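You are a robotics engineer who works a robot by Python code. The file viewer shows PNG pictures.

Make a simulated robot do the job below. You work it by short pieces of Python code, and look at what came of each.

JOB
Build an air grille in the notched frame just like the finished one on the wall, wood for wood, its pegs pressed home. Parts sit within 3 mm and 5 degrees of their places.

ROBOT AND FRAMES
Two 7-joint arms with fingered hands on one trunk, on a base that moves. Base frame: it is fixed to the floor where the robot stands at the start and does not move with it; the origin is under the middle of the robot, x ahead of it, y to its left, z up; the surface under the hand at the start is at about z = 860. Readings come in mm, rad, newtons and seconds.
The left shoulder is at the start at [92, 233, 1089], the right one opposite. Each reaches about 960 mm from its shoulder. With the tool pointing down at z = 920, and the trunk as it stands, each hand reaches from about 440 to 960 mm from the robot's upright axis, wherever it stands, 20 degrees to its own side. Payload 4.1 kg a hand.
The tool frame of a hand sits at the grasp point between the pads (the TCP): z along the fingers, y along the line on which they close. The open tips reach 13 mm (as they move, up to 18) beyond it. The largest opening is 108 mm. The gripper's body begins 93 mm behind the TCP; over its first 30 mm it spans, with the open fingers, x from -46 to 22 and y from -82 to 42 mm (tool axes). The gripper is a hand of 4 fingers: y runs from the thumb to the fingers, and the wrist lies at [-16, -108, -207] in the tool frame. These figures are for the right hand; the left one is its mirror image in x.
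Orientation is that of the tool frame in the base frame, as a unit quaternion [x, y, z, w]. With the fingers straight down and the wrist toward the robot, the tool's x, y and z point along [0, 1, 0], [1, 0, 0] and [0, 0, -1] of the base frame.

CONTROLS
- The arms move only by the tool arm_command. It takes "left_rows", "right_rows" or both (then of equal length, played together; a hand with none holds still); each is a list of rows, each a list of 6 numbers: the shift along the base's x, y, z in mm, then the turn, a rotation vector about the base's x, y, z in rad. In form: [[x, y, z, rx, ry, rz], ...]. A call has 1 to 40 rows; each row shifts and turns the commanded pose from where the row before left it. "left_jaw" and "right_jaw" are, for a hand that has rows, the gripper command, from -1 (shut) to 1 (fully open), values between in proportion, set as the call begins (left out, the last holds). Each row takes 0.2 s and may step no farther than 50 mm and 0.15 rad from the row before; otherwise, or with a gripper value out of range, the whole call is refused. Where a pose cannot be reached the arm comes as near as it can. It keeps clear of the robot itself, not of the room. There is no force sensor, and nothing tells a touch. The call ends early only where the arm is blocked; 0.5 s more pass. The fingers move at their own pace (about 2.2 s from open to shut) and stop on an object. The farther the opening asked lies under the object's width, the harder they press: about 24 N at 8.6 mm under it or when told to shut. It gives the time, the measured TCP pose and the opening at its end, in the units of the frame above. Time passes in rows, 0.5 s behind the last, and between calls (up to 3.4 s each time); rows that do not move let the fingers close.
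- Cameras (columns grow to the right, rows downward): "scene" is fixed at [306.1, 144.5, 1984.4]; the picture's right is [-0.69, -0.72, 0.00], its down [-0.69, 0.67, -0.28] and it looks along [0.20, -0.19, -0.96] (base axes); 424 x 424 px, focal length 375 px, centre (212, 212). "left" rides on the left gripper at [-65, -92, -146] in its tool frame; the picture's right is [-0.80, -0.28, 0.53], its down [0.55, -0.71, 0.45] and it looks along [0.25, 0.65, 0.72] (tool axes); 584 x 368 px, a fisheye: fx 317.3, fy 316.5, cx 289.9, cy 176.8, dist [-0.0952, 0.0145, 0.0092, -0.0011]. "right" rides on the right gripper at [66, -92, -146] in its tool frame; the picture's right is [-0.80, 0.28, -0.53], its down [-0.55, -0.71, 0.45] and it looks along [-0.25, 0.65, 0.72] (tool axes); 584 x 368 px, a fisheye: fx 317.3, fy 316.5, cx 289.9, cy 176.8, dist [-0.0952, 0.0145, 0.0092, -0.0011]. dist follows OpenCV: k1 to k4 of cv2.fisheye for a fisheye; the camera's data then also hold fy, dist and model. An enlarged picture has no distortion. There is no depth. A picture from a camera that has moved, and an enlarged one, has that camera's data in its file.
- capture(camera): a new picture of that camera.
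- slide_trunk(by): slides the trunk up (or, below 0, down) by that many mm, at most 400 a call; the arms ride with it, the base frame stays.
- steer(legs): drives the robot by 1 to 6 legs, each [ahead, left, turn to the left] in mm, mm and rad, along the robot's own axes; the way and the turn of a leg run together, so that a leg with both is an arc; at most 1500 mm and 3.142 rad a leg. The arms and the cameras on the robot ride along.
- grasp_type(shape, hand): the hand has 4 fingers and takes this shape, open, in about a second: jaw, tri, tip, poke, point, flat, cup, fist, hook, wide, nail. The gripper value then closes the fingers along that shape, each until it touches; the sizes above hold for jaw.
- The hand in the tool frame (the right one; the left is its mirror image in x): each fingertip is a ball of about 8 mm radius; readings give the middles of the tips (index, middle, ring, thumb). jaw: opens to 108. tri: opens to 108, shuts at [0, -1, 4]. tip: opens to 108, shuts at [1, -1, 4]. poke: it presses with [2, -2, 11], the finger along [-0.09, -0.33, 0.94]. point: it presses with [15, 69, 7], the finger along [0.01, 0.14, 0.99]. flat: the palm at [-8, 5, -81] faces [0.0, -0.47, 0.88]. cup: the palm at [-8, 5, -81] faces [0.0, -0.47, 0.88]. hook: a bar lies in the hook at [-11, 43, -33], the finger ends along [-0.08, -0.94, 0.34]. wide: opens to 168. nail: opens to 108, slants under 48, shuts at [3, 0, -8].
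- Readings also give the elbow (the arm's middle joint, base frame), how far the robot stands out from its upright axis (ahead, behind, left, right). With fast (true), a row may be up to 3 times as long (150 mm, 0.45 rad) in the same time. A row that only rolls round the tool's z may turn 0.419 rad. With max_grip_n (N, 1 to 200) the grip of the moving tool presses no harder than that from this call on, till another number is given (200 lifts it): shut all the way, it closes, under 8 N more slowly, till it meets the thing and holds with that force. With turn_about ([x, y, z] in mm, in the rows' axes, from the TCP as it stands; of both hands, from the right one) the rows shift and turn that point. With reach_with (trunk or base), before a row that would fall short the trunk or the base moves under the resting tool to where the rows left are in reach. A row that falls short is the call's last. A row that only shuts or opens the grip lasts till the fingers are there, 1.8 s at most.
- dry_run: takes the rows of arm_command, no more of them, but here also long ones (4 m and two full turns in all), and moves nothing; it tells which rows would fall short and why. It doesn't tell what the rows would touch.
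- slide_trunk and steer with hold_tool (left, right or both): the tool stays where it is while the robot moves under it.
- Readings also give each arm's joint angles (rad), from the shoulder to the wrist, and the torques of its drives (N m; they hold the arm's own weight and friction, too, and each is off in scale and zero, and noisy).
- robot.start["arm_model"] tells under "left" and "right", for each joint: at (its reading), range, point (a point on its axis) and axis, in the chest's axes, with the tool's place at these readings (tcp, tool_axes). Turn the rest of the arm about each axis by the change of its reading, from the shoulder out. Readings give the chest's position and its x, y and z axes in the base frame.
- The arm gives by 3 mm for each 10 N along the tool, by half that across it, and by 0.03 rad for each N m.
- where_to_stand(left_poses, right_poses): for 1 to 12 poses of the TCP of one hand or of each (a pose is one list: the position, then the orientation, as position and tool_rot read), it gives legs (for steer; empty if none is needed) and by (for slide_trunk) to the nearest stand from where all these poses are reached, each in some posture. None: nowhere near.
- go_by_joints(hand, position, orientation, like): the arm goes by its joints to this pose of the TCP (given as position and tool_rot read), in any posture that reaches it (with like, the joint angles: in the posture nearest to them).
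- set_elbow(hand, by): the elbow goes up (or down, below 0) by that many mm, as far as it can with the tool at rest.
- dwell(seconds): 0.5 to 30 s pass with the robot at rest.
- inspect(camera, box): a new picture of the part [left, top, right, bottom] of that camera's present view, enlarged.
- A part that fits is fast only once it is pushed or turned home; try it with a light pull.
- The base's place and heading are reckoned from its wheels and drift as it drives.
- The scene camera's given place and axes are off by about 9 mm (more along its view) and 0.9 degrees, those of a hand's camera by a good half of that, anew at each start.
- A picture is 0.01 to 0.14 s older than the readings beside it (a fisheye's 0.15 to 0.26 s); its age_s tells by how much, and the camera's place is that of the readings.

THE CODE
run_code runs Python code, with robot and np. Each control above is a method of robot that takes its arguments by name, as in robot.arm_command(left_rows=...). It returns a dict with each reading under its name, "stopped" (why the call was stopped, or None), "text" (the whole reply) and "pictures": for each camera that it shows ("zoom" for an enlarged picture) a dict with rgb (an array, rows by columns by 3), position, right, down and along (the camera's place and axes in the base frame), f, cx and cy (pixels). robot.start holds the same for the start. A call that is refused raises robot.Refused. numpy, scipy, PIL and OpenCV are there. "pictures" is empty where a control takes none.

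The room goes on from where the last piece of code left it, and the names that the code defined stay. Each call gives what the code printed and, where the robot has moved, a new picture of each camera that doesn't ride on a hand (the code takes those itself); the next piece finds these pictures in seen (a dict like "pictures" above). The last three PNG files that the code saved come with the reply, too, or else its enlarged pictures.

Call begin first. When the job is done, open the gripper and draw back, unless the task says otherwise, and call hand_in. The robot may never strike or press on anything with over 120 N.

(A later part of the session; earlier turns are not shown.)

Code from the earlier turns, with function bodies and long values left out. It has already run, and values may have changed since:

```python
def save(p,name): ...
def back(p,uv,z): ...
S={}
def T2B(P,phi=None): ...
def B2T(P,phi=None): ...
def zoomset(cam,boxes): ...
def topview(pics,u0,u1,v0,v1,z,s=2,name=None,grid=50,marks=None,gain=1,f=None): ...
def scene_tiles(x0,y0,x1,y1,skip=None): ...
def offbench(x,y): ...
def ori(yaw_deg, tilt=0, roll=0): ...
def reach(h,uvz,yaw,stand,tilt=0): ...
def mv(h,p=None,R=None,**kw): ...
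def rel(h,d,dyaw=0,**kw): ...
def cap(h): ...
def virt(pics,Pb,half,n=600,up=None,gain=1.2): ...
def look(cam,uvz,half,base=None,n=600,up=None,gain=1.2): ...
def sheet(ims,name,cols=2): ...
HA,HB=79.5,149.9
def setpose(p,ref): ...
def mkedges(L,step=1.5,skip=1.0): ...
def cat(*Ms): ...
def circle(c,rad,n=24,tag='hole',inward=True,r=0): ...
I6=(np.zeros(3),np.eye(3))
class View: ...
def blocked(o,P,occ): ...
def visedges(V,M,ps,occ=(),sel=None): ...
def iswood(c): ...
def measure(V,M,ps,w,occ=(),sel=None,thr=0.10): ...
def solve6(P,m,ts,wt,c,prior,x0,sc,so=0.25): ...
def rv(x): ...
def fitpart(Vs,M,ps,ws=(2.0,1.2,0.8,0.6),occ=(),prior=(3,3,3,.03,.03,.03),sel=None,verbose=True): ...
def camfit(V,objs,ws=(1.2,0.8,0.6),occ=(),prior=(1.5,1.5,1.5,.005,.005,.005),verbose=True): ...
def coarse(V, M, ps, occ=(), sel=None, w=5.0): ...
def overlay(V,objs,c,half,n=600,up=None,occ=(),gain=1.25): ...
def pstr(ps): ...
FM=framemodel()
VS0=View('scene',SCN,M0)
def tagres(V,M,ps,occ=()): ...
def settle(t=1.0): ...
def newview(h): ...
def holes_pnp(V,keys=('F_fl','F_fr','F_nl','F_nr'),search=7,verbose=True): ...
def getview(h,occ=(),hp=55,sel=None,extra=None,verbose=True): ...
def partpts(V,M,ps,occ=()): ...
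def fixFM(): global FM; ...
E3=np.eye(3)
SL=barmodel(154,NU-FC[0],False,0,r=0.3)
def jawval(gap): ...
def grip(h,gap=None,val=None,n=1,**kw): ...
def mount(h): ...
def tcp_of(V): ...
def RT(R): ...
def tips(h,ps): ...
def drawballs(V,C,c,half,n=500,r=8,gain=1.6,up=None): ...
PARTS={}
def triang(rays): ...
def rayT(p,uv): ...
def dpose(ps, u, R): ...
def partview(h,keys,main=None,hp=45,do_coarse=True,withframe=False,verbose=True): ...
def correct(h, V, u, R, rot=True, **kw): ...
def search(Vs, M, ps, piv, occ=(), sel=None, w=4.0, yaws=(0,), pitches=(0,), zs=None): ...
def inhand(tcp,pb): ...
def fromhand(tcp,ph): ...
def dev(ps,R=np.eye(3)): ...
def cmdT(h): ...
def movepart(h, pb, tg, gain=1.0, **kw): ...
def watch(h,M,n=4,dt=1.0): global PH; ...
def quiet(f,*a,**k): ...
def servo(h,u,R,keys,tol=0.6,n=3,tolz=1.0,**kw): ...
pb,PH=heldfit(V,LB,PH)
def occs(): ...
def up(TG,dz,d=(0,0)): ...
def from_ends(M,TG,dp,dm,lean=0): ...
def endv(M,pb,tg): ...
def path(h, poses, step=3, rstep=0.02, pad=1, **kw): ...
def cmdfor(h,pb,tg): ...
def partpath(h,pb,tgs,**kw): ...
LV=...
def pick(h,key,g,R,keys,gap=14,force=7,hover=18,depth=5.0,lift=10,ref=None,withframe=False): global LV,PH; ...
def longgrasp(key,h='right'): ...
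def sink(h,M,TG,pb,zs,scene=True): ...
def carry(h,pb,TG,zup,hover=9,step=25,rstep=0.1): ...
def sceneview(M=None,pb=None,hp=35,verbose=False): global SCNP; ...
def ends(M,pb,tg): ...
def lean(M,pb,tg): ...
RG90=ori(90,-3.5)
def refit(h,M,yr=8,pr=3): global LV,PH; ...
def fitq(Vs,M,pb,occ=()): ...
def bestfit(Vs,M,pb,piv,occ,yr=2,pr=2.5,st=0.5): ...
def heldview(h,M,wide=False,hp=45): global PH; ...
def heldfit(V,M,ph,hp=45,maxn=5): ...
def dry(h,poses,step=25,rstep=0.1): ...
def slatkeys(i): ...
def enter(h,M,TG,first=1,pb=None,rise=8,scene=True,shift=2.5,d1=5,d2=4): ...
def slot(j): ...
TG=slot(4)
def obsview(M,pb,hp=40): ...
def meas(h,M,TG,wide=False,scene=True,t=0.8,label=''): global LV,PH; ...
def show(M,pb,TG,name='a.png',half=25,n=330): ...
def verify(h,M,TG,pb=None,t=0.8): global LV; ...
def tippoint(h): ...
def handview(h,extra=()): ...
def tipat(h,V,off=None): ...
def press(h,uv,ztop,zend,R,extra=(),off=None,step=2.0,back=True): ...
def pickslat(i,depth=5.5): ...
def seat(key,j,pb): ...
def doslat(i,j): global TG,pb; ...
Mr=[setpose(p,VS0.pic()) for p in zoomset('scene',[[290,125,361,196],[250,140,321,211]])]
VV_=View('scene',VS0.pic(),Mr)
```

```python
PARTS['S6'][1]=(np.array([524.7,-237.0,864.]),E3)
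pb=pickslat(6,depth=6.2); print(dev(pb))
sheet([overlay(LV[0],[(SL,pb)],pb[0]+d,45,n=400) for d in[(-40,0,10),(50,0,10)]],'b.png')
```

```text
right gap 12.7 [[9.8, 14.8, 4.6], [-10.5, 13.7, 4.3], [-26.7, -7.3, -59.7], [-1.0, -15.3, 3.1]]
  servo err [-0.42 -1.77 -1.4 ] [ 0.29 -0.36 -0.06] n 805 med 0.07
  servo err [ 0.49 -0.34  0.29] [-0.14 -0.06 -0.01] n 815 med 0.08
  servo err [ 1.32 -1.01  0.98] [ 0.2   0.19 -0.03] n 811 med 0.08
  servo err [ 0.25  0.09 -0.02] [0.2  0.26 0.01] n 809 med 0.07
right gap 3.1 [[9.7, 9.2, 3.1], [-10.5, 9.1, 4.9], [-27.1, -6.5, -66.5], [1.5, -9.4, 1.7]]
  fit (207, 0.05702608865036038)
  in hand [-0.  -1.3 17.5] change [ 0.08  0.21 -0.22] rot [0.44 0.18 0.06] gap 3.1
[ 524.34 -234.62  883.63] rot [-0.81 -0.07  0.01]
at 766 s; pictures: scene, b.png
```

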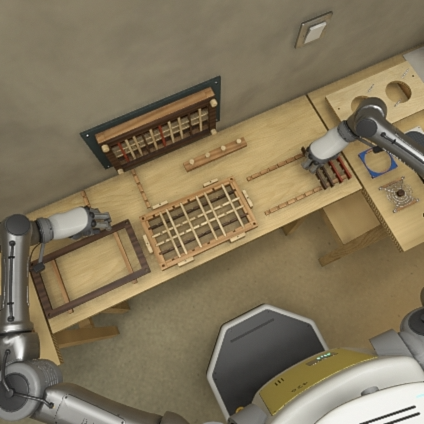

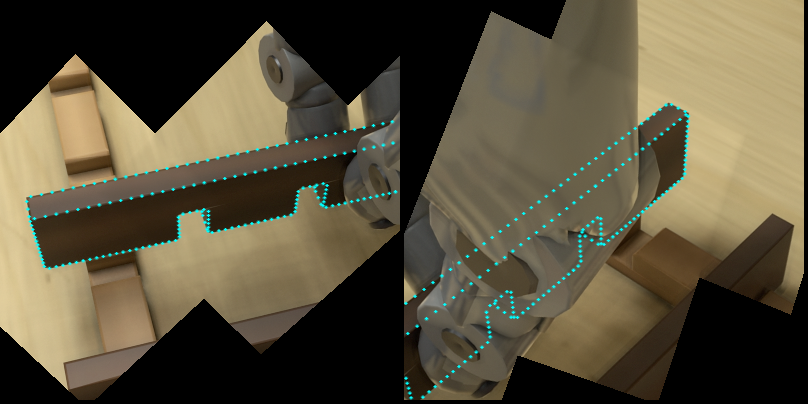

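```python
lib21=r'''
def doslat(i,j,depth=6.0):
    global pb,TG
    pb=pickslat(i,depth)
    if fitq([LV[0]],SL,pb)[0]<150 or PH[0][2]>21: raise RuntimeError('hold doubtful')
    putslat(i,j)
def putslat(i,j):
    global pb,TG
    TG=slot(j); carry('right',pb,TG,915,hover=10)
    pb=enter('right',SL,TG,first=-1,rise=5,shift=1.6,d1=4,d2=4)
    pb=seat('S%d'%i,j,pb); print('done',i,j,S['right_joint angles'])
'''
open('lib21.py','w').write(lib21); exec(lib21)
putslat(6,8)
doslat(7,3)
```

```text
start +end [ 0.17 -0.46  6.08]  -end [0.17 0.08 4.88]  lean 2.8 | slip [-2.9 -1.1  0.3] z 18.3 fit 188/0.09 20/0.46 206/0.16 cam 0.10
aim +end [ 1.68 -0.45  7.24]  -end [ 1.72 -0.54  4.07]  lean 0.0 | slip [0.2 0.2 0.2] z 18.3 fit 185/0.11 57/0.33 207/0.16 cam 0.09
in1 +end [1.86 0.96 2.98]  -end [ 1.98 -0.59 -2.7 ]  lean 0.0 | slip [ 0.6 -0.8  0.1] z 18.1 fit 184/0.14 65/0.24 211/0.16 cam 0.10
slide +end [-0.37  1.3   1.59]  -end [-0.3  -0.42 -2.88]  lean 0.1 | slip [ 0.5  0.5 -0.2] z 18.0 fit 179/0.13 55/0.27 181/0.17 cam 0.09
slide +end [-0.64 -0.79  3.37]  -end [-0.5  -0.27 -3.06]  lean -1.5 | slip [ 1.7 -0.6 -0. ] z 17.8 fit 176/0.11 11/0.44 220/0.14 cam 0.08
in2 +end [ 0.11 -0.79 -0.96]  -end [ 0.22 -0.55 -6.84]  lean 0.6 | slip [ 0.1 -2.6  0.4] z 17.5 fit 162/0.12 76/0.19 199/0.14 cam 0.08
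in2 +end [-0.6   0.41 -4.47]  -end [-0.6   0.43 -3.29]  lean -2.1 | slip [ 2.  -0.2  0.3] z 18.0 fit 174/0.11 6/0.46 211/0.14 cam 0.10
sink +end [ 0.15  0.41 -7.44]  -end [ 0.17  0.42 -4.86]  lean 0.3 | slip [0.2 0.4 0.4] z 18.0 fit 171/0.13 53/0.29 150/0.15 cam 0.10
right gap 13.8 [[9.5, 13.3, 4.3], [-8.5, 13.8, 4.2], [-26.6, -7.2, -62.5], [0.3, -15.2, 2.3]]
  rests: +end [  0.18  -0.69 -19.74]  -end [  0.18  -0.24 -19.86]  lean -0.6 (266, 0.10978557697268512)
done 6 8 [0.871, 0.696, -0.803, 1.901, 1.45, -1.197, -0.405]
right gap 13.3 [[9.5, 13.3, 4.3], [-9.4, 14.2, 5.1], [-27.0, -7.4, -59.6], [0.3, -15.2, 2.3]]
  servo err [ 0.57 -6.1   0.65] [ 0.4  -0.05 -0.04] n 839 med 0.07
  servo err [ 1.    1.55 -1.45] [ 0.05  0.16 -0.07] n 792 med 0.07
  servo err [0.41 0.09 0.86] [-0.16 -0.23 -0.07] n 788 med 0.07
right gap 2.8 [[9.6, 7.6, 4.0], [-9.7, 8.1, 4.1], [-25.7, -8.3, -64.8], [1.0, -9.8, 3.1]]
  fit (199, 0.03596664984837439)
  in hand [-0.1 -1.7 19.1] change [-0.32 -0.26  0.33] rot [-1.54 -1.01  3.37] gap 2.6
start +end [-2.76 -2.65  9.52]  -end [-2.64  2.49  6.19]  lean 0.6 | slip [-0.3 -1.1  2.1] z 19.2 fit 204/0.07 14/0.39 234/0.15 cam 0.09
aim +end [1.16 0.28 7.81]  -end [1.23 0.75 3.27]  lean -1.0 | slip [1.  0.2 0. ] z 18.9 fit 188/0.07 29/0.36 227/0.14 cam 0.08
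in1 +end [ 1.89 -0.26  2.32]  -end [ 1.97 -0.3  -2.45]  lean -0.5 | slip [0.7 0.3 0.3] z 19.0 fit 181/0.07 8/0.44 227/0.15 cam 0.08
slide +end [-0.26 -0.03  1.82]  -end [-0.15  0.65 -3.94]  lean 0.8 | slip [-0.1 -0.2  0.1] z 19.3 fit 184/0.08 13/0.44 230/0.14 cam 0.08
in2 +end [-0.53  0.53 -4.1 ]  -end [-0.53  0.38 -4.74]  lean -0.0 | slip [ 0.5 -0.4 -0.1] z 19.1 fit 174/0.07 13/0.42 226/0.14 cam 0.09
sink +end [-0.36 -0.29 -6.79]  -end [-0.36 -0.2  -7.01]  lean 1.0 | slip [-0.7  0.3 -0. ] z 19.3 fit 157/0.10 11/0.45 214/0.12 cam 0.09
right gap 13.1 [[10.5, 13.8, 3.9], [-9.6, 14.2, 3.7], [-27.5, -8.2, -60.9], [0.6, -16.4, 4.0]]
  rests: +end [  0.54  -0.16 -19.82]  -end [  0.54  -0.46 -19.68]  lean -1.0 (282, 0.08621864826199356)
done 7 3 [1.042, 0.407, -0.915, 1.677, 1.391, -1.22, -0.393]
at 828 s; pictures: scene, a.png
```

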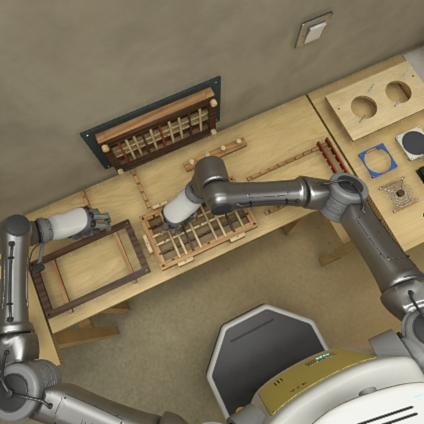

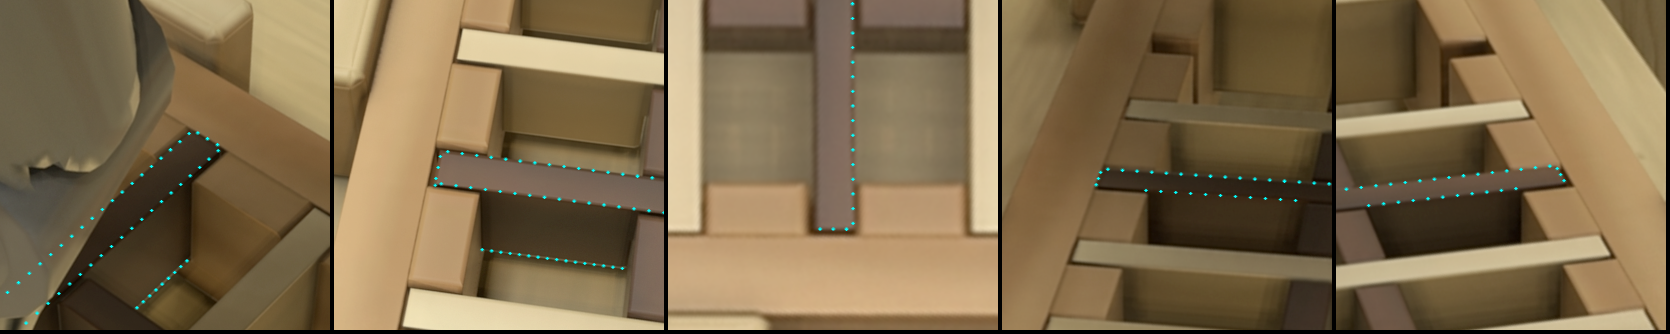

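```python
doslat(8,5)
```

```text
right gap 12.6 [[10.5, 13.8, 3.9], [-9.6, 14.2, 3.7], [-26.3, -7.9, -60.0], [0.2, -14.8, 2.2]]
  servo err [ 0.47 -4.   -0.65] [ 0.61 -0.14  0.01] n 558 med 0.09
  servo err [0.15 0.43 0.71] [-0.28 -0.18  0.  ] n 566 med 0.09
  servo err [-0.11 -0.1  -0.77] [-0.12  0.36 -0.  ] n 561 med 0.08
right gap 2.2 [[10.7, 10.3, 4.5], [-9.7, 9.2, 4.0], [-26.9, -7.2, -67.9], [1.0, -9.4, 3.9]]
  fit (214, 0.0504914209413247)
  in hand [-0.5 -0.5 17.2] change [ 0.05  0.74 -0.01] rot [-0.9   0.43  1.62] gap 1.5
start +end [ 0.96 -0.08  9.51]  -end [0.97 0.85 8.47]  lean -1.0 | slip [ 1.  -0.2  0.4] z 17.0 fit 200/0.07 34/0.15 218/0.14 cam 0.07
aim +end [ 1.24 -0.83  7.59]  -end [1.31 0.18 2.96]  lean 0.8 | slip [-0.5  0.1 -0.1] z 17.2 fit 196/0.06 24/0.22 228/0.16 cam 0.07
in1 +end [1.94 2.27 4.45]  -end [ 2.08  0.47 -1.79]  lean -1.4 | slip [ 1.5 -0.2 -0.6] z 17.3 fit 198/0.07 41/0.15 210/0.13 cam 0.09
slide +end [-0.5  -1.94  3.34]  -end [-0.28 -0.07 -4.68]  lean 0.6 | slip [-0.4 -0.4  0.6] z 17.5 fit 196/0.08 17/0.28 213/0.15 cam 0.08
slide +end [-0.59 -0.05  3.65]  -end [-0.42 -0.38 -3.55]  lean 1.0 | slip [-1.1  0.  -0.1] z 17.4 fit 192/0.07 12/0.34 205/0.14 cam 0.07
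in2 +end [-0.59  0.36 -5.86]  -end [-0.58  0.39 -4.5 ]  lean 0.3 | slip [-0.6  0.7 -0.2] z 17.3 fit 180/0.06 33/0.14 186/0.13 cam 0.09
sink +end [-0.21  0.67 -5.9 ]  -end [-0.2   0.44 -4.12]  lean 0.6 | slip [ 0.  -0.1  0.1] z 17.3 fit 181/0.06 28/0.21 202/0.16 cam 0.10
right gap 13.9 [[10.6, 14.7, 4.0], [-9.6, 14.0, 3.7], [-26.4, -7.0, -61.1], [-0.4, -14.9, 3.2]]
  rests: +end [  0.05  -0.3  -19.81]  -end [  0.05  -0.15 -19.67]  lean -1.0 (288, 0.07000363960251721)
done 8 5 [0.976, 0.517, -0.878, 1.794, 1.375, -1.222, -0.349]
at 868 s; pictures: scene, a.png
```

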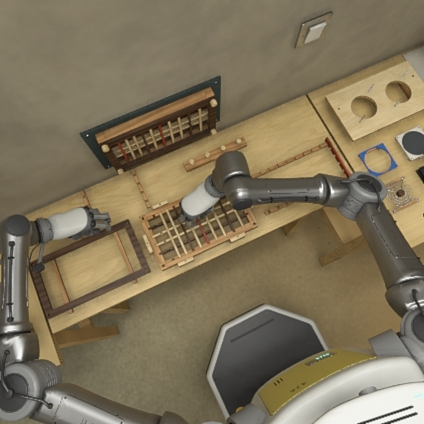

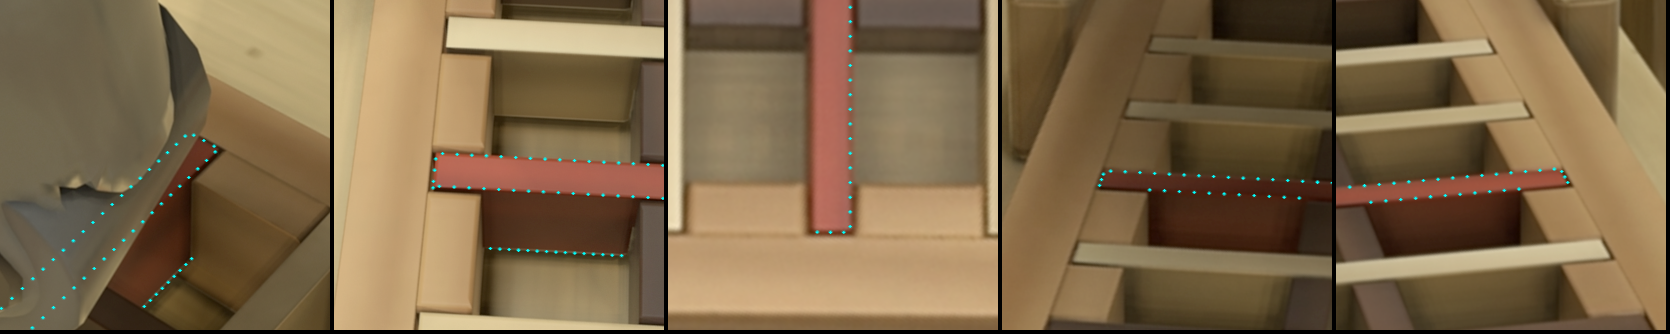

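```python
doslat(9,0)
```

```text
right gap 13.9 [[10.6, 14.7, 4.0], [-9.6, 14.0, 3.7], [-26.4, -7.0, -61.1], [-0.4, -14.9, 3.2]]
  servo err [ 0.97 -4.62 -0.49] [ 0.28 -0.08  0.1 ] n 239 med 0.10
  servo err [ 0.74  0.64 -0.17] [ 0.25  0.13 -0.09] n 232 med 0.09
  servo err [-0.49  0.6   1.02] [-0.13 -0.14 -0.07] n 242 med 0.07
  servo err [ 0.68  0.1  -0.91] [-0.17 -0.08 -0.04] n 224 med 0.05
right gap 2.8 [[9.7, 7.4, 5.1], [-9.8, 7.5, 4.4], [-26.6, -6.7, -67.7], [1.2, -10.1, 2.5]]
  fit (198, 0.03930472857481413)
  in hand [ 0.4 -3.1 22.5] change [-0.04 -1.68  5.48] rot [ 0.74 -0.1  -1.22] gap 2.9
Traceback (most recent call last):
  File "code86", line 2, in <module>
    doslat(9,0)
    ~~~~~~^^^^^
RuntimeError: hold doubtful
at 884 s; pictures: scene, 4941_zoom.png, 4942_zoom.png, 4943_zoom.png
```

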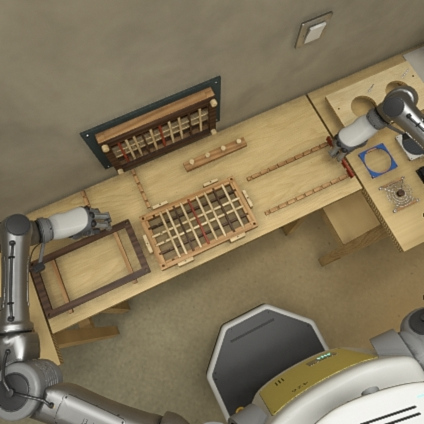

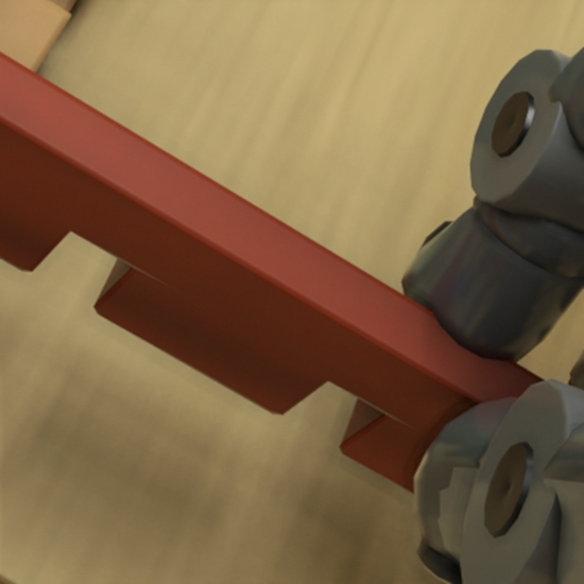

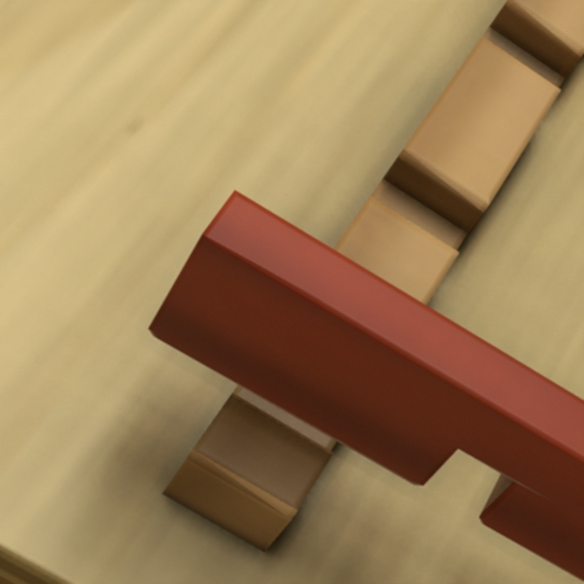

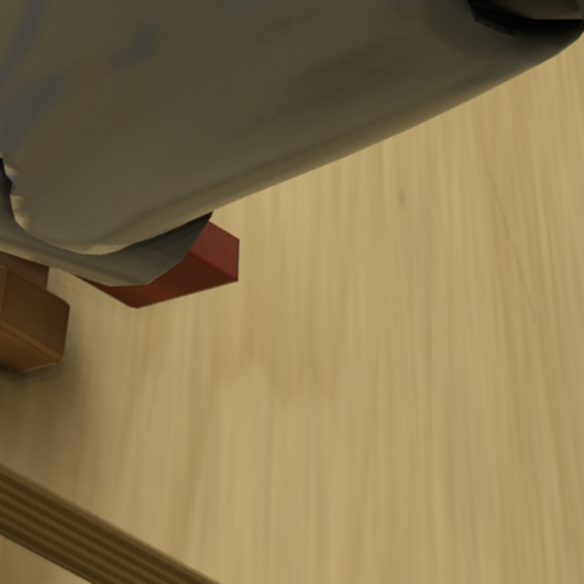

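```python
print(pstr(pb))
TS=(np.array([525.5,-314.7,868.]),E3)
partpath('right',pb,[(np.r_[TS[0][:2],max(pb[0][2],874)],E3),up(TS,3)],step=4); settle(0.6)
V=newview('right'); pb,PH=heldfit(V,SL,PH); print(pstr(pb),PH[0])
partpath('right',pb,[up(TS,-1.2)],step=1.5); settle(0.6)
V=newview('right'); pb,PH=heldfit(V,SL,PH); print(pstr(pb),PH[0])
sheet([overlay(V,[(SL,pb)],pb[0]+d,30,n=450) for d in[(-60,0,5),(60,0,5)]],'b.png')
```

```text
[ 522.53 -328.42  877.77] rot [-0.83 -0.16  1.24]
  fit (204, 0.05348619972028358)
[ 526.05 -315.2   871.82] rot [-0.84  0.23  0.73] [ 0.573 -3.359 21.81 ]
  fit (201, 0.05702804829766858)
[ 527.6  -316.04  871.53] rot [-0.74 -0.01  0.59] [-0.043 -2.995 17.654]
at 888 s; pictures: scene, b.png
```

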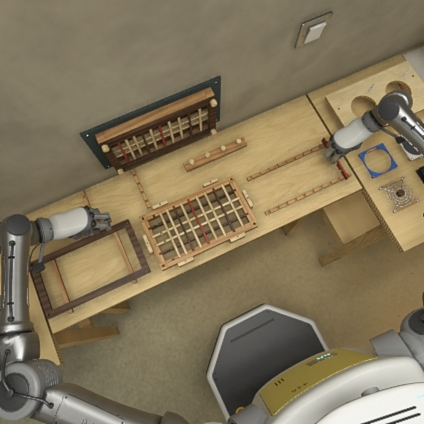

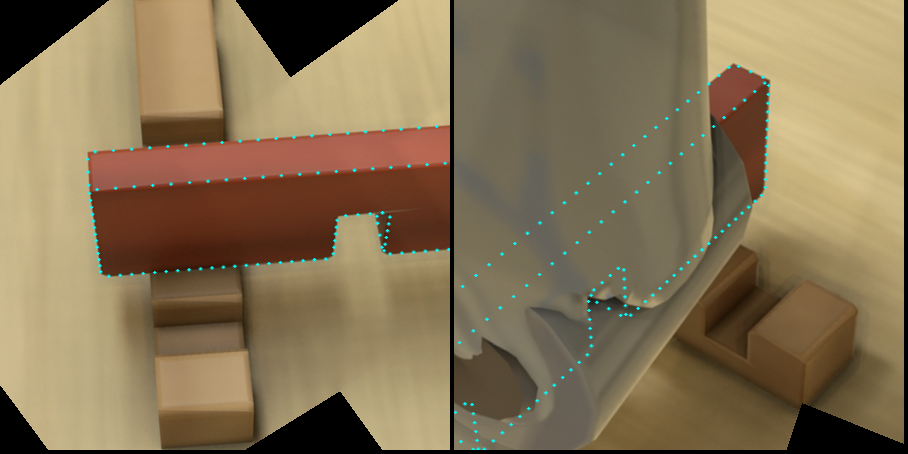

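```python
rel('right',(0,0,12),step=4,pad=1); settle(0.6)
V=newview('right'); pb,PH=heldfit(V,SL,PH); print(pstr(pb),PH[0])
if PH[0][2]<20.5: putslat(9,0)
```

```text
right cmd [ 526.4 -313.   897.9] meas [ 526.2 -315.2  899.5] rot [ 3.93 -3.44 88.11] dRot [-0.06  0.35  0.08] gap 2.6
  fit (198, 0.041003485636574875)
[ 527.04 -316.23  881.68] rot [0.42 0.   1.51] [ 0.056 -2.954 18.233]
start +end [-3.59 -0.13  7.63]  -end [-3.44  6.23  9.65]  lean 0.6 | slip [-0.5  0.6  2.4] z 18.5 fit 178/0.13 18/0.27 250/0.14 cam 0.07
aim +end [ 2.23 -3.31  9.27]  -end [ 2.39 -0.79  2.64]  lean 0.2 | slip [ 0.4 -0.5  0.6] z 18.6 fit 191/0.09 19/0.29 219/0.14 cam 0.08
aim +end [1.91 0.05 8.18]  -end [2.   0.04 2.77]  lean 0.2 | slip [ 0.1 -0.2  0. ] z 18.5 fit 188/0.08 15/0.30 228/0.14 cam 0.09
in1 +end [2.75 0.21 1.96]  -end [ 2.81 -0.12 -2.09]  lean 0.2 | slip [0.3 0.5 0. ] z 18.6 fit 197/0.09 18/0.29 235/0.13 cam 0.09
slide +end [-0.29 -0.26  2.42]  -end [-0.11  0.37 -5.02]  lean -0.3 | slip [ 0.2 -0.2 -0.2] z 18.6 fit 176/0.07 14/0.31 237/0.13 cam 0.08
in2 +end [-0.44 -0.42 -1.93]  -end [-0.42  0.58 -4.31]  lean 0.0 | slip [ 0.4 -0.6 -0.1] z 18.6 fit 181/0.10 16/0.28 225/0.13 cam 0.10
sink +end [-0.56 -0.46 -8.09]  -end [-0.52  0.4  -4.5 ]  lean 1.8 | slip [-1.4  1.3  0.8] z 18.5 fit 167/0.09 25/0.21 208/0.14 cam 0.09
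right gap 12.6 [[9.4, 13.9, 5.1], [-9.7, 12.6, 3.8], [-27.2, -5.3, -71.4], [-0.2, -14.6, 3.0]]
  rests: +end [  0.09  -0.63 -20.03]  -end [  0.09  -0.27 -19.84]  lean -0.9 (284, 0.08605008712019038)
done 9 0 [1.08, 0.286, -0.969, 1.599, 1.272, -1.147, -0.253]
at 916 s; pictures: scene, a.png
```

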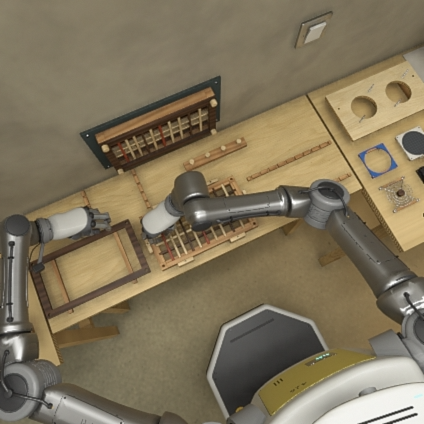

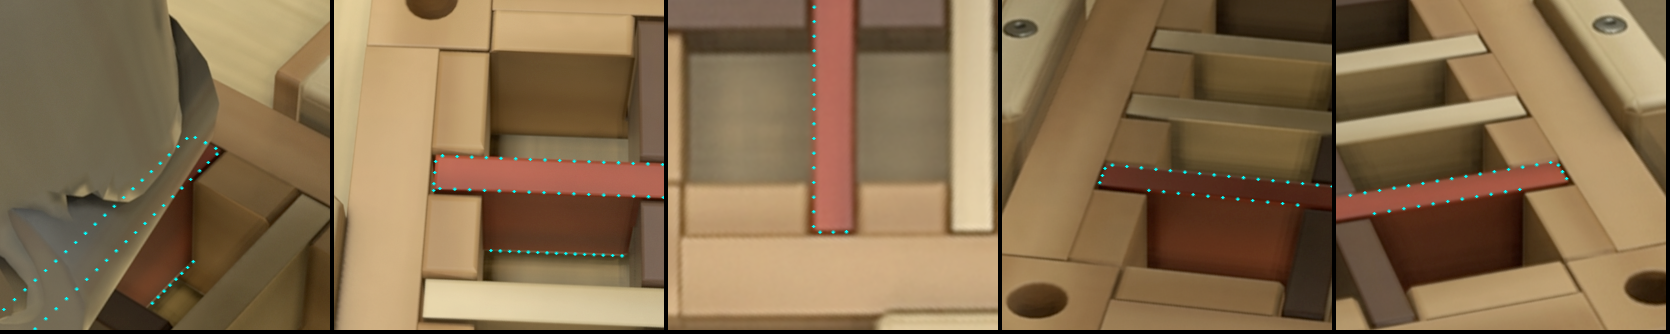

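```python
mv('right',[525,280,960],RG90,step=15); mv('left',(560,560,1050),ori(-60,-10)); mv('right',(600,230,960),ori(90,-25),step=25); settle()
OBS={'h':None,'pose':None}
VR=handview('right'); print(VR.n,VR.med); save(VR.base,'c.png')
ims=[look('right',P,35,VR.pic(),n=450,gain=1.5) for P in[(455,365,875),(612,365,875),(455,660,875),(612,660,875),(525,330,885),(430,250,885)]]
sheet(ims,'b.png',3); LK=ims
mv('right',(530,-100,1000),RG90); mv('left',(450,800,1150),ori(-60,-10)); settle()
Vs=sceneview(verbose=True)
M2=[Vs.pic(p) for p in scene_tiles(20,130,270,330,offbench)]
topview(M2,410,740,-100,700,886,1.8,'a.png');
```

```text
right cmd [525. 280. 960.] meas [524.2 278.4 960.9] rot [ 2.86 -2.36 90.11] dRot [-0.18  0.31  0.15] gap 13.3
left cmd [ 560.  560. 1050.] meas [ 566.9  560.  1047.8] rot [ -5.26  -8.79 -59.64] dRot [0.1  0.25 0.2 ] gap 16.1
right cmd [600. 230. 960.] meas [600.9 228.6 962.3] rot [ 19.72 -19.79  88.58] dRot [ 0.18 -0.08  0.15] gap 13.3
563 0.07422302359470646
right cmd [ 530. -100. 1000.] meas [ 525.7  -99.4 1001.7] rot [ 2.93 -2.25 89.89] dRot [-0.2   0.43 -0.07] gap 13.4
left cmd [ 450.  800. 1150.] meas [ 454.7  801.5 1148.8] rot [ -5.23  -8.96 -59.75] dRot [0.05 0.09 0.09] gap 16.1
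  cam scene n 775 med 0.082 d [ 0.8 -0.1 -0. ] [-0.    0.   -0.07] sd [0.22 0.24 0.09]
at 927 s; pictures: scene, c.png, b.png, a.png
```

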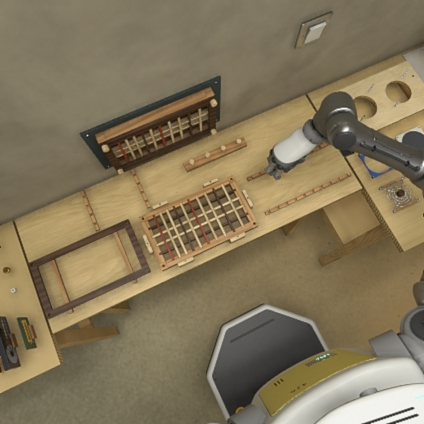

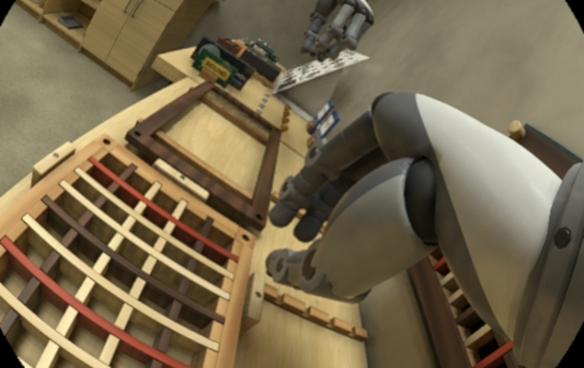

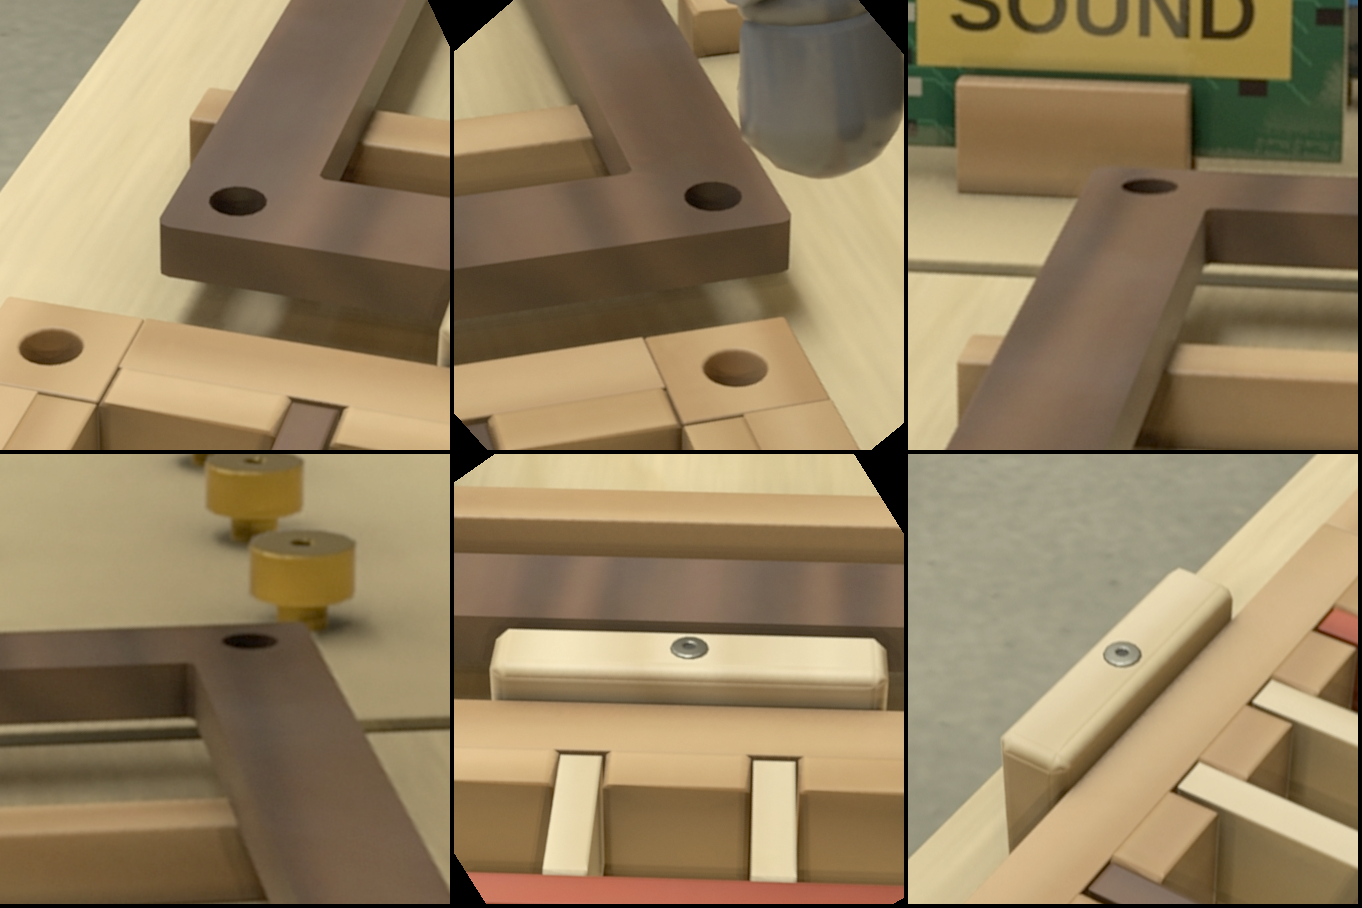

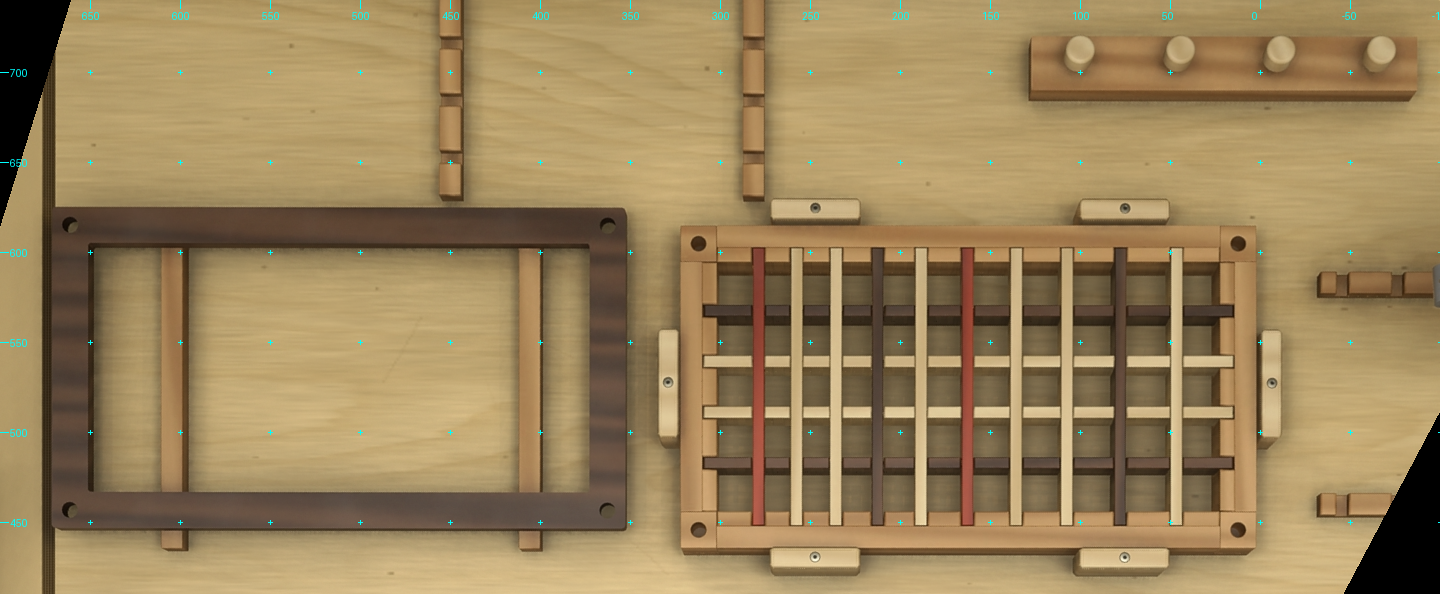

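```python
def covermodel(A=89.5,B=159.9,Wr=20.5,T=10.,rh=4.4):
    E=[];Bx=[];Z=np.array([0,0,1.])
    for z,nz,tg in((T,Z,'top'),(0,-Z,'bot')):
        for s in(1,-1):
            E.append(((s*A,-B+2,z),(s*A,B-2,z),nz,[s,0,0],0,tg+'Ou')); E.append(((-A+2,s*B,z),(A-2,s*B,z),nz,[0,s,0],0,tg+'Ov'))
            E.append(((s*(A-Wr),-B+Wr+1,z),(s*(A-Wr),B-Wr-1,z),nz,[-s,0,0],0,tg+'Iu')); E.append(((-A+Wr+1,s*(B-Wr),z),(A-Wr-1,s*(B-Wr),z),nz,[0,-s,0],0,tg+'Iv'))
    M=cat(mkedges(E,2.0),*[circle((a*HA,b*HB,T),rh) for a in(1,-1) for b in(1,-1)])
    for s in(1,-1):
        Bx.append(((min(s*A,s*(A-Wr)),-B,0),(max(s*A,s*(A-Wr)),B,T))); Bx.append(((-A,min(s*B,s*(B-Wr)),0),(A,max(s*B,s*(B-Wr)),T)))
    M['boxes']=np.array(Bx); M['dims']=(2*B,2*A,T,1); return M
CV=covermodel(); VS2=View('scene',Vs.pic(),M2)
pc=(np.array([536.5,512.5,872.]),E3)
for l in LK: VR.add(l['src'])
pc=fitpart([VS2,VR],CV,pc,ws=(2.5,2,1.5,1,.7,.6),occ=[(FM,I6)]); print(pstr(pc)); tagres(VS2,CV,pc); tagres(VR,CV,pc)
print('screw',triang([rayT(LK[5],[213,199]),(VS2.o,(np.array([430.6,247.3,886])-VS2.o)/np.linalg.norm(np.array([430.6,247.3,886])-VS2.o))]))
sheet([overlay(VR,[(CV,pc)],c,35,450,gain=1.6) for c in[(455,365,875),(612,365,875)]]+[overlay(VS2,[(CV,pc)],(612,655,880),35,450,gain=1.6,up=T2B([1,0,0]))],'a.png',3)
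```

```text
fit n [734, 788] med 0.168 sd [0.02 0.05 0.03 0.01 0.02 0.01]
[537.13 512.85 870.93] rot [-0.08  0.03 -0.05]
   botIuS:-0.74(56) botIvS:0.50(18) botOuS:-0.31(105) holeS:0.27(35) holeC:-0.25(36) topIuS:-0.30(90) topIuC:-0.54(92) topIvS:-0.09(45) topIvC:-0.83(8) topOuS:0.21(105) topOuC:-0.01(105) topOvS:0.74(40)
   botIuS:0.23(94) botIvS:0.13(45) botOvS:0.34(40) holeS:0.06(47) holeC:0.00(46) topIuC:-0.36(143) topIvS:-0.15(45) topIvC:0.11(45) topOuS:-0.01(204) topOvS:-0.02(58) topOvC:0.02(58)
screw [429.648 247.264 891.945]
at 927 s; pictures: a.png
```

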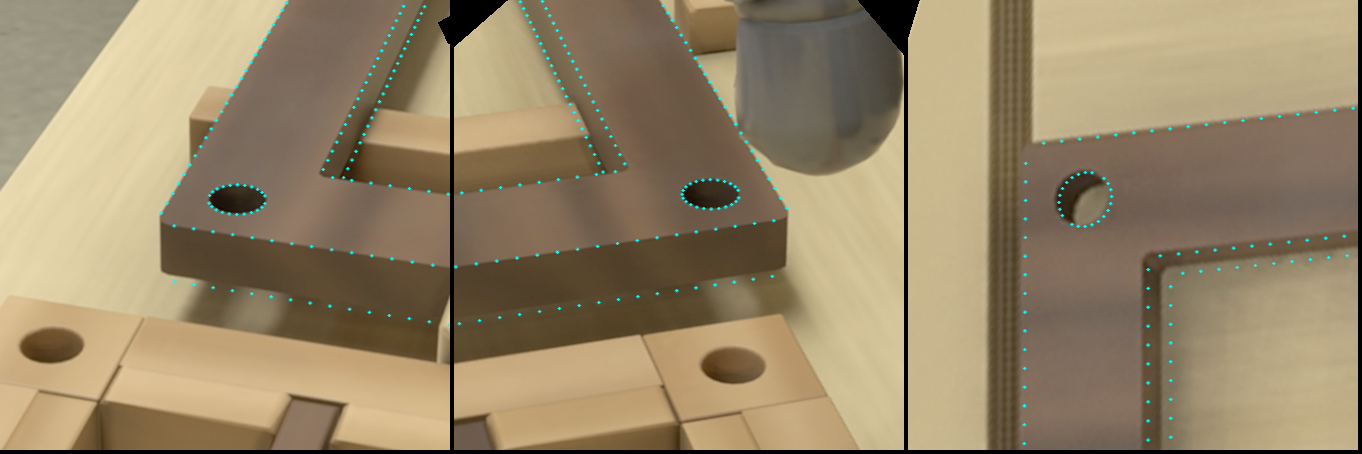

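```python
CV=covermodel(Wr=20,T=8)
pc=fitpart([VS2,VR],CV,(np.array([537.2,513,872.]),E3),ws=(2,1.5,1,.7,.6),occ=[(FM,I6)]); print(pstr(pc)); tagres(VS2,CV,pc); tagres(VR,CV,pc)
PARTS['C']=[CV,pc]
st=B2T(S['chest position'])
for h,P,y in[('right',(537,363,880),90),('left',(537,663,880),-90),('right',(525,12,895),90),('left',(525,312,895),-90)]:
    q,e,mg,pts=reach(h,P,y,st); print(h,P,q,round(e,1),round(mg,2),pts[3]+st)
topview(M2,400,700,620,800,880,3,'a.png');
```

```text
fit n [857, 775] med 0.080 sd [0.01 0.04 0.02 0.01 0.02 0.01]
[537.16 513.29 872.78] rot [-0.07  0.04 -0.06]
   botIuS:0.08(92) botIvS:0.09(46) botOuS:0.03(105) holeS:0.07(37) holeC:-0.10(36) topIuS:0.17(90) topIuC:-0.15(92) topIvS:-0.00(44) topIvC:-0.16(46) topOuS:0.23(105) topOuC:-0.01(105) topOvS:0.49(58)
   botIuS:0.38(129) botOvS:-0.38(7) holeS:0.03(47) holeC:-0.01(46) topIuC:0.04(142) topIvS:0.04(46) topIvC:-0.03(46) topOuS:0.07(203) topOvS:-0.02(58) topOvC:-0.06(58)
right (537, 363, 880) [ 1.294  0.096 -1.232  1.236  1.412 -0.918 -0.283] 0.0 0.5 [ 388.324  -45.704 1116.561]
left (537, 663, 880) [ 0.791  1.155 -0.672  1.007  1.976 -1.589 -1.648] 0.0 0.42 [ 231.542  665.059 1144.097]
right (525, 12, 895) [ 0.943  0.865 -0.978  1.881  1.572 -1.073 -0.532] 0.0 0.63 [ 310.795 -351.737 1106.734]
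left (525, 312, 895) [ 0.839  1.009 -0.853  1.86   1.701 -1.141 -0.735] 0.0 0.65 [ 267.299  627.928 1113.132]
at 927 s; pictures: a.png
```

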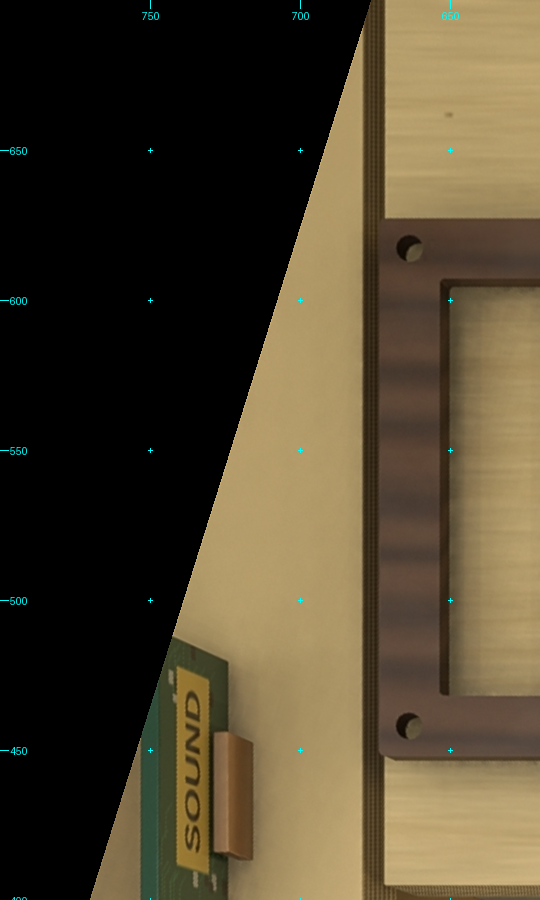

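```python
RGR=ori(90,-2.5); RGL=ori(-90,-2.5)
gR=pc[0]+[42.2,-149.9,0]; gL=pc[0]+[-42.2,149.9,0]
grip('right',31,n=2); grip('left',31,n=2)
mv('left',[gL[0],gL[1],1010],RGL,step=25); mv('right',[gR[0],gR[1],960],RGR,step=35); settle()
print(S['left_joint angles'],S['right_joint angles'],B2T(S['left_elbow']))
V=partview('left',['C']); print(dev(tcp_of(V),RT(RGL))); save(V.base,'a.png')
ims=[look('left',P,70,V.pic(),n=500) for P in[(450,735,900)]]; LC=ims[0]
ims.append(overlay(VS2,[],(450,735,900),70,500)); vsC=virt(VS2.allpics(),T2B([450,735,900]),70,500)
sheet(ims,'b.png')
```

```text
right gap 29.8 [[8.5, 23.6, 4.5], [-10.0, 23.4, 4.8], [-27.0, -8.0, -59.7], [-1.4, -22.4, 3.4]]
left gap 26.3 [[-10.4, 22.9, 5.7], [8.8, 23.4, 4.0], [26.4, -7.4, -59.6], [1.1, -22.7, 3.5]]
left cmd [ 495.   663.2 1010. ] meas [ 502.9  663.6 1008.9] rot [ -1.89  -1.77 -89.83] dRot [0.16 0.08 0.16] gap 26.4
right cmd [579.4 363.4 960. ] meas [577.2 359.4 958.9] rot [ 2.   -1.59 90.26] dRot [-0.22  0.26  0.28] gap 29.3
[1.063, 1.463, -1.026, 1.234, 2.347, -1.562, -1.569] [1.295, 0.075, -0.918, 1.187, 1.349, -1.154, -0.379] [ 179.744  693.322 1259.8  ]
  cam left n 403 med 0.042 d [-0.3  2.1 -0.3] [ 0.01  0.31 -0.2 ] sd [0.24 0.09 0.22]
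[ 501.66  666.67 1009.9 ] rot [0.17 0.26 0.01]
at 941 s; pictures: scene, a.png, b.png
```

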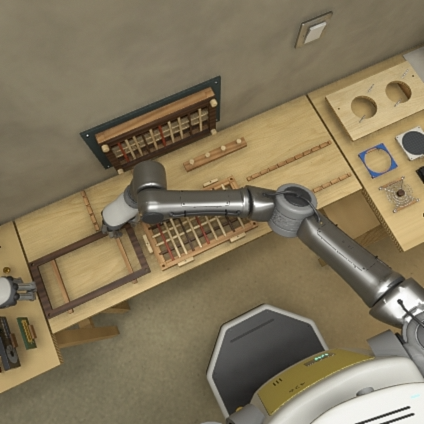

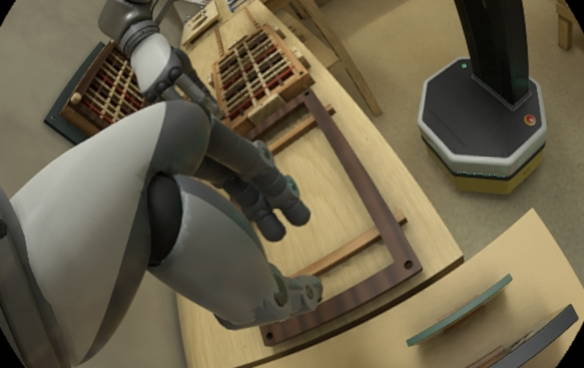

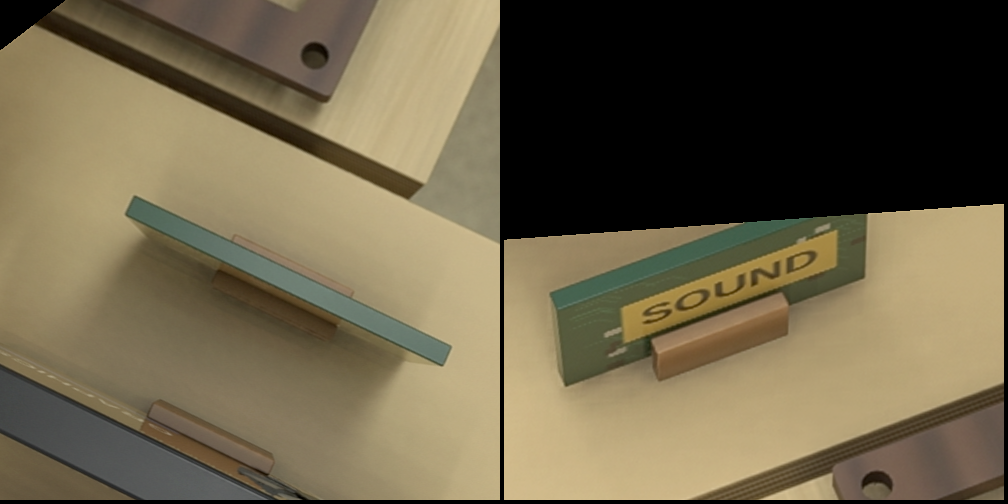

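```python
c1=triang([rayT(LC,[451,347]),rayT(vsC,[52,307])]); print('card near top corner',c1)
print('card far top corner',B2T(back(LC,[134,196],c1[2])))
A1=look('left',(420,790,920),90,V.pic(),n=500); V_hi=V
mv('left',[gL[0]-6,gL[1]-3,965],RGL,step=10); settle(); V=partview('left',['C'])
A2=look('left',(420,790,920),90,V.pic(),n=500)
Vr=partview('right',['C']); A3=look('right',(450,760,930),130,Vr.pic(),n=500)
sheet([A1,A2,A3],'a.png',3)
```

```text
card near top corner [390.507 735.18  909.287]
card far top corner [484.113 736.83  909.287]
left cmd [489.  660.2 965. ] meas [496.8 661.5 963.8] rot [ -1.9   -1.77 -89.96] dRot [0.16 0.08 0.03] gap 26.4
  cam left n 366 med 0.055 d [ 0.6  0.3 -0.9] [-0.05  0.16 -0.2 ] sd [0.19 0.07 0.22]
  cam right n 499 med 0.084 d [-2.2 -2.7 -2.6] [ 0.23 -0.07 -0.31] sd [0.16 0.07 0.14]
at 943 s; pictures: scene, a.png
```

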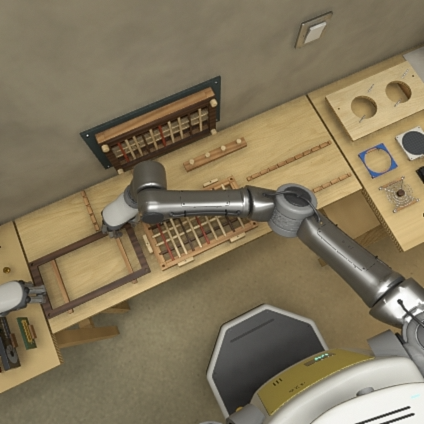

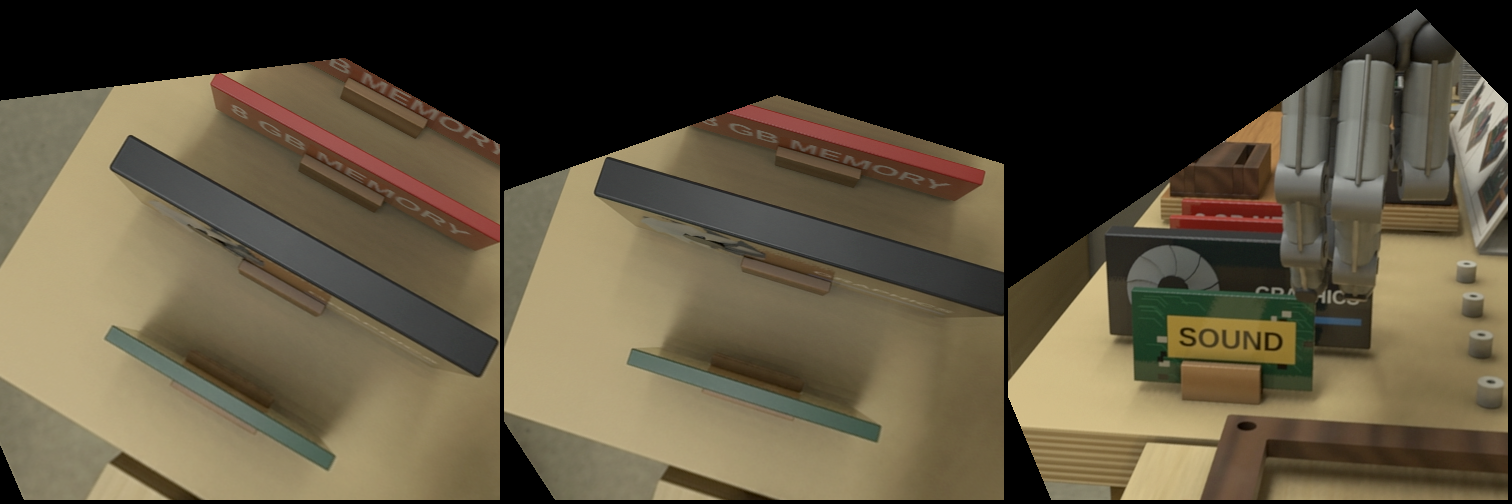

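```python
ZG=pc[0][2]+3.2+4.0
for h,g,R in(('left',gL,RGL),('right',gR,RGR)):
    V=quiet(partview,h,['C']); quiet(correct,h,V,[g[0],g[1],ZG+18],R,step=12,pad=1)
    V=servo(h,[g[0],g[1],ZG+18],R,['C'],tol=1.2,n=2,tolz=2)
    quiet(correct,h,V,[g[0],g[1],ZG],R,step=5,pad=1)
    V=servo(h,[g[0],g[1],ZG],R,['C'],tol=0.9,n=3,tolz=0.7)
VL=quiet(partview,'left',['C']); VR=quiet(partview,'right',['C']); ims=[]
for h,V in(('left',VL),('right',VR)):
    ps=tcp_of(V); Cc=tips(h,ps)[[0,1,3]]; print(h,Cc-pc[0]); ims.append(drawballs(V,Cc,Cc.mean(0),40))
sheet(ims,'a.png')
```

```text
servo err [-1.73  0.35 -0.39] [-0.17 -0.14 -0.01] n 342 med 0.03
  servo err [-0.11 -0.11 -0.01] [-0.03  0.39  0.01] n 342 med 0.03
  servo err [ 1.6   0.57 -0.61] [ 0.1  -0.19 -0.02] n 351 med 0.04
  servo err [ 0.43 -0.15  0.4 ] [ 0.11 -0.17 -0.01] n 350 med 0.04
  servo err [2.24 3.92 2.49] [-0.55 -0.    0.16] n 544 med 0.07
  servo err [ 0.47  0.66 -0.48] [-0.15 -0.14  0.18] n 525 med 0.07
  servo err [-1.25  1.48 -0.13] [ 0.34  0.07 -0.27] n 500 med 0.07
  servo err [ 0.31 -0.01  0.55] [ 0.27  0.08 -0.25] n 530 med 0.07
left [[-51.673 126.695   2.936]
 [-32.475 126.253   4.67 ]
 [-40.138 172.338   3.197]]
right [[  34.129 -126.113    4.444]
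 [  52.628 -126.377    4.109]
 [  44.126 -173.493    4.043]]
at 958 s; pictures: scene, a.png
```

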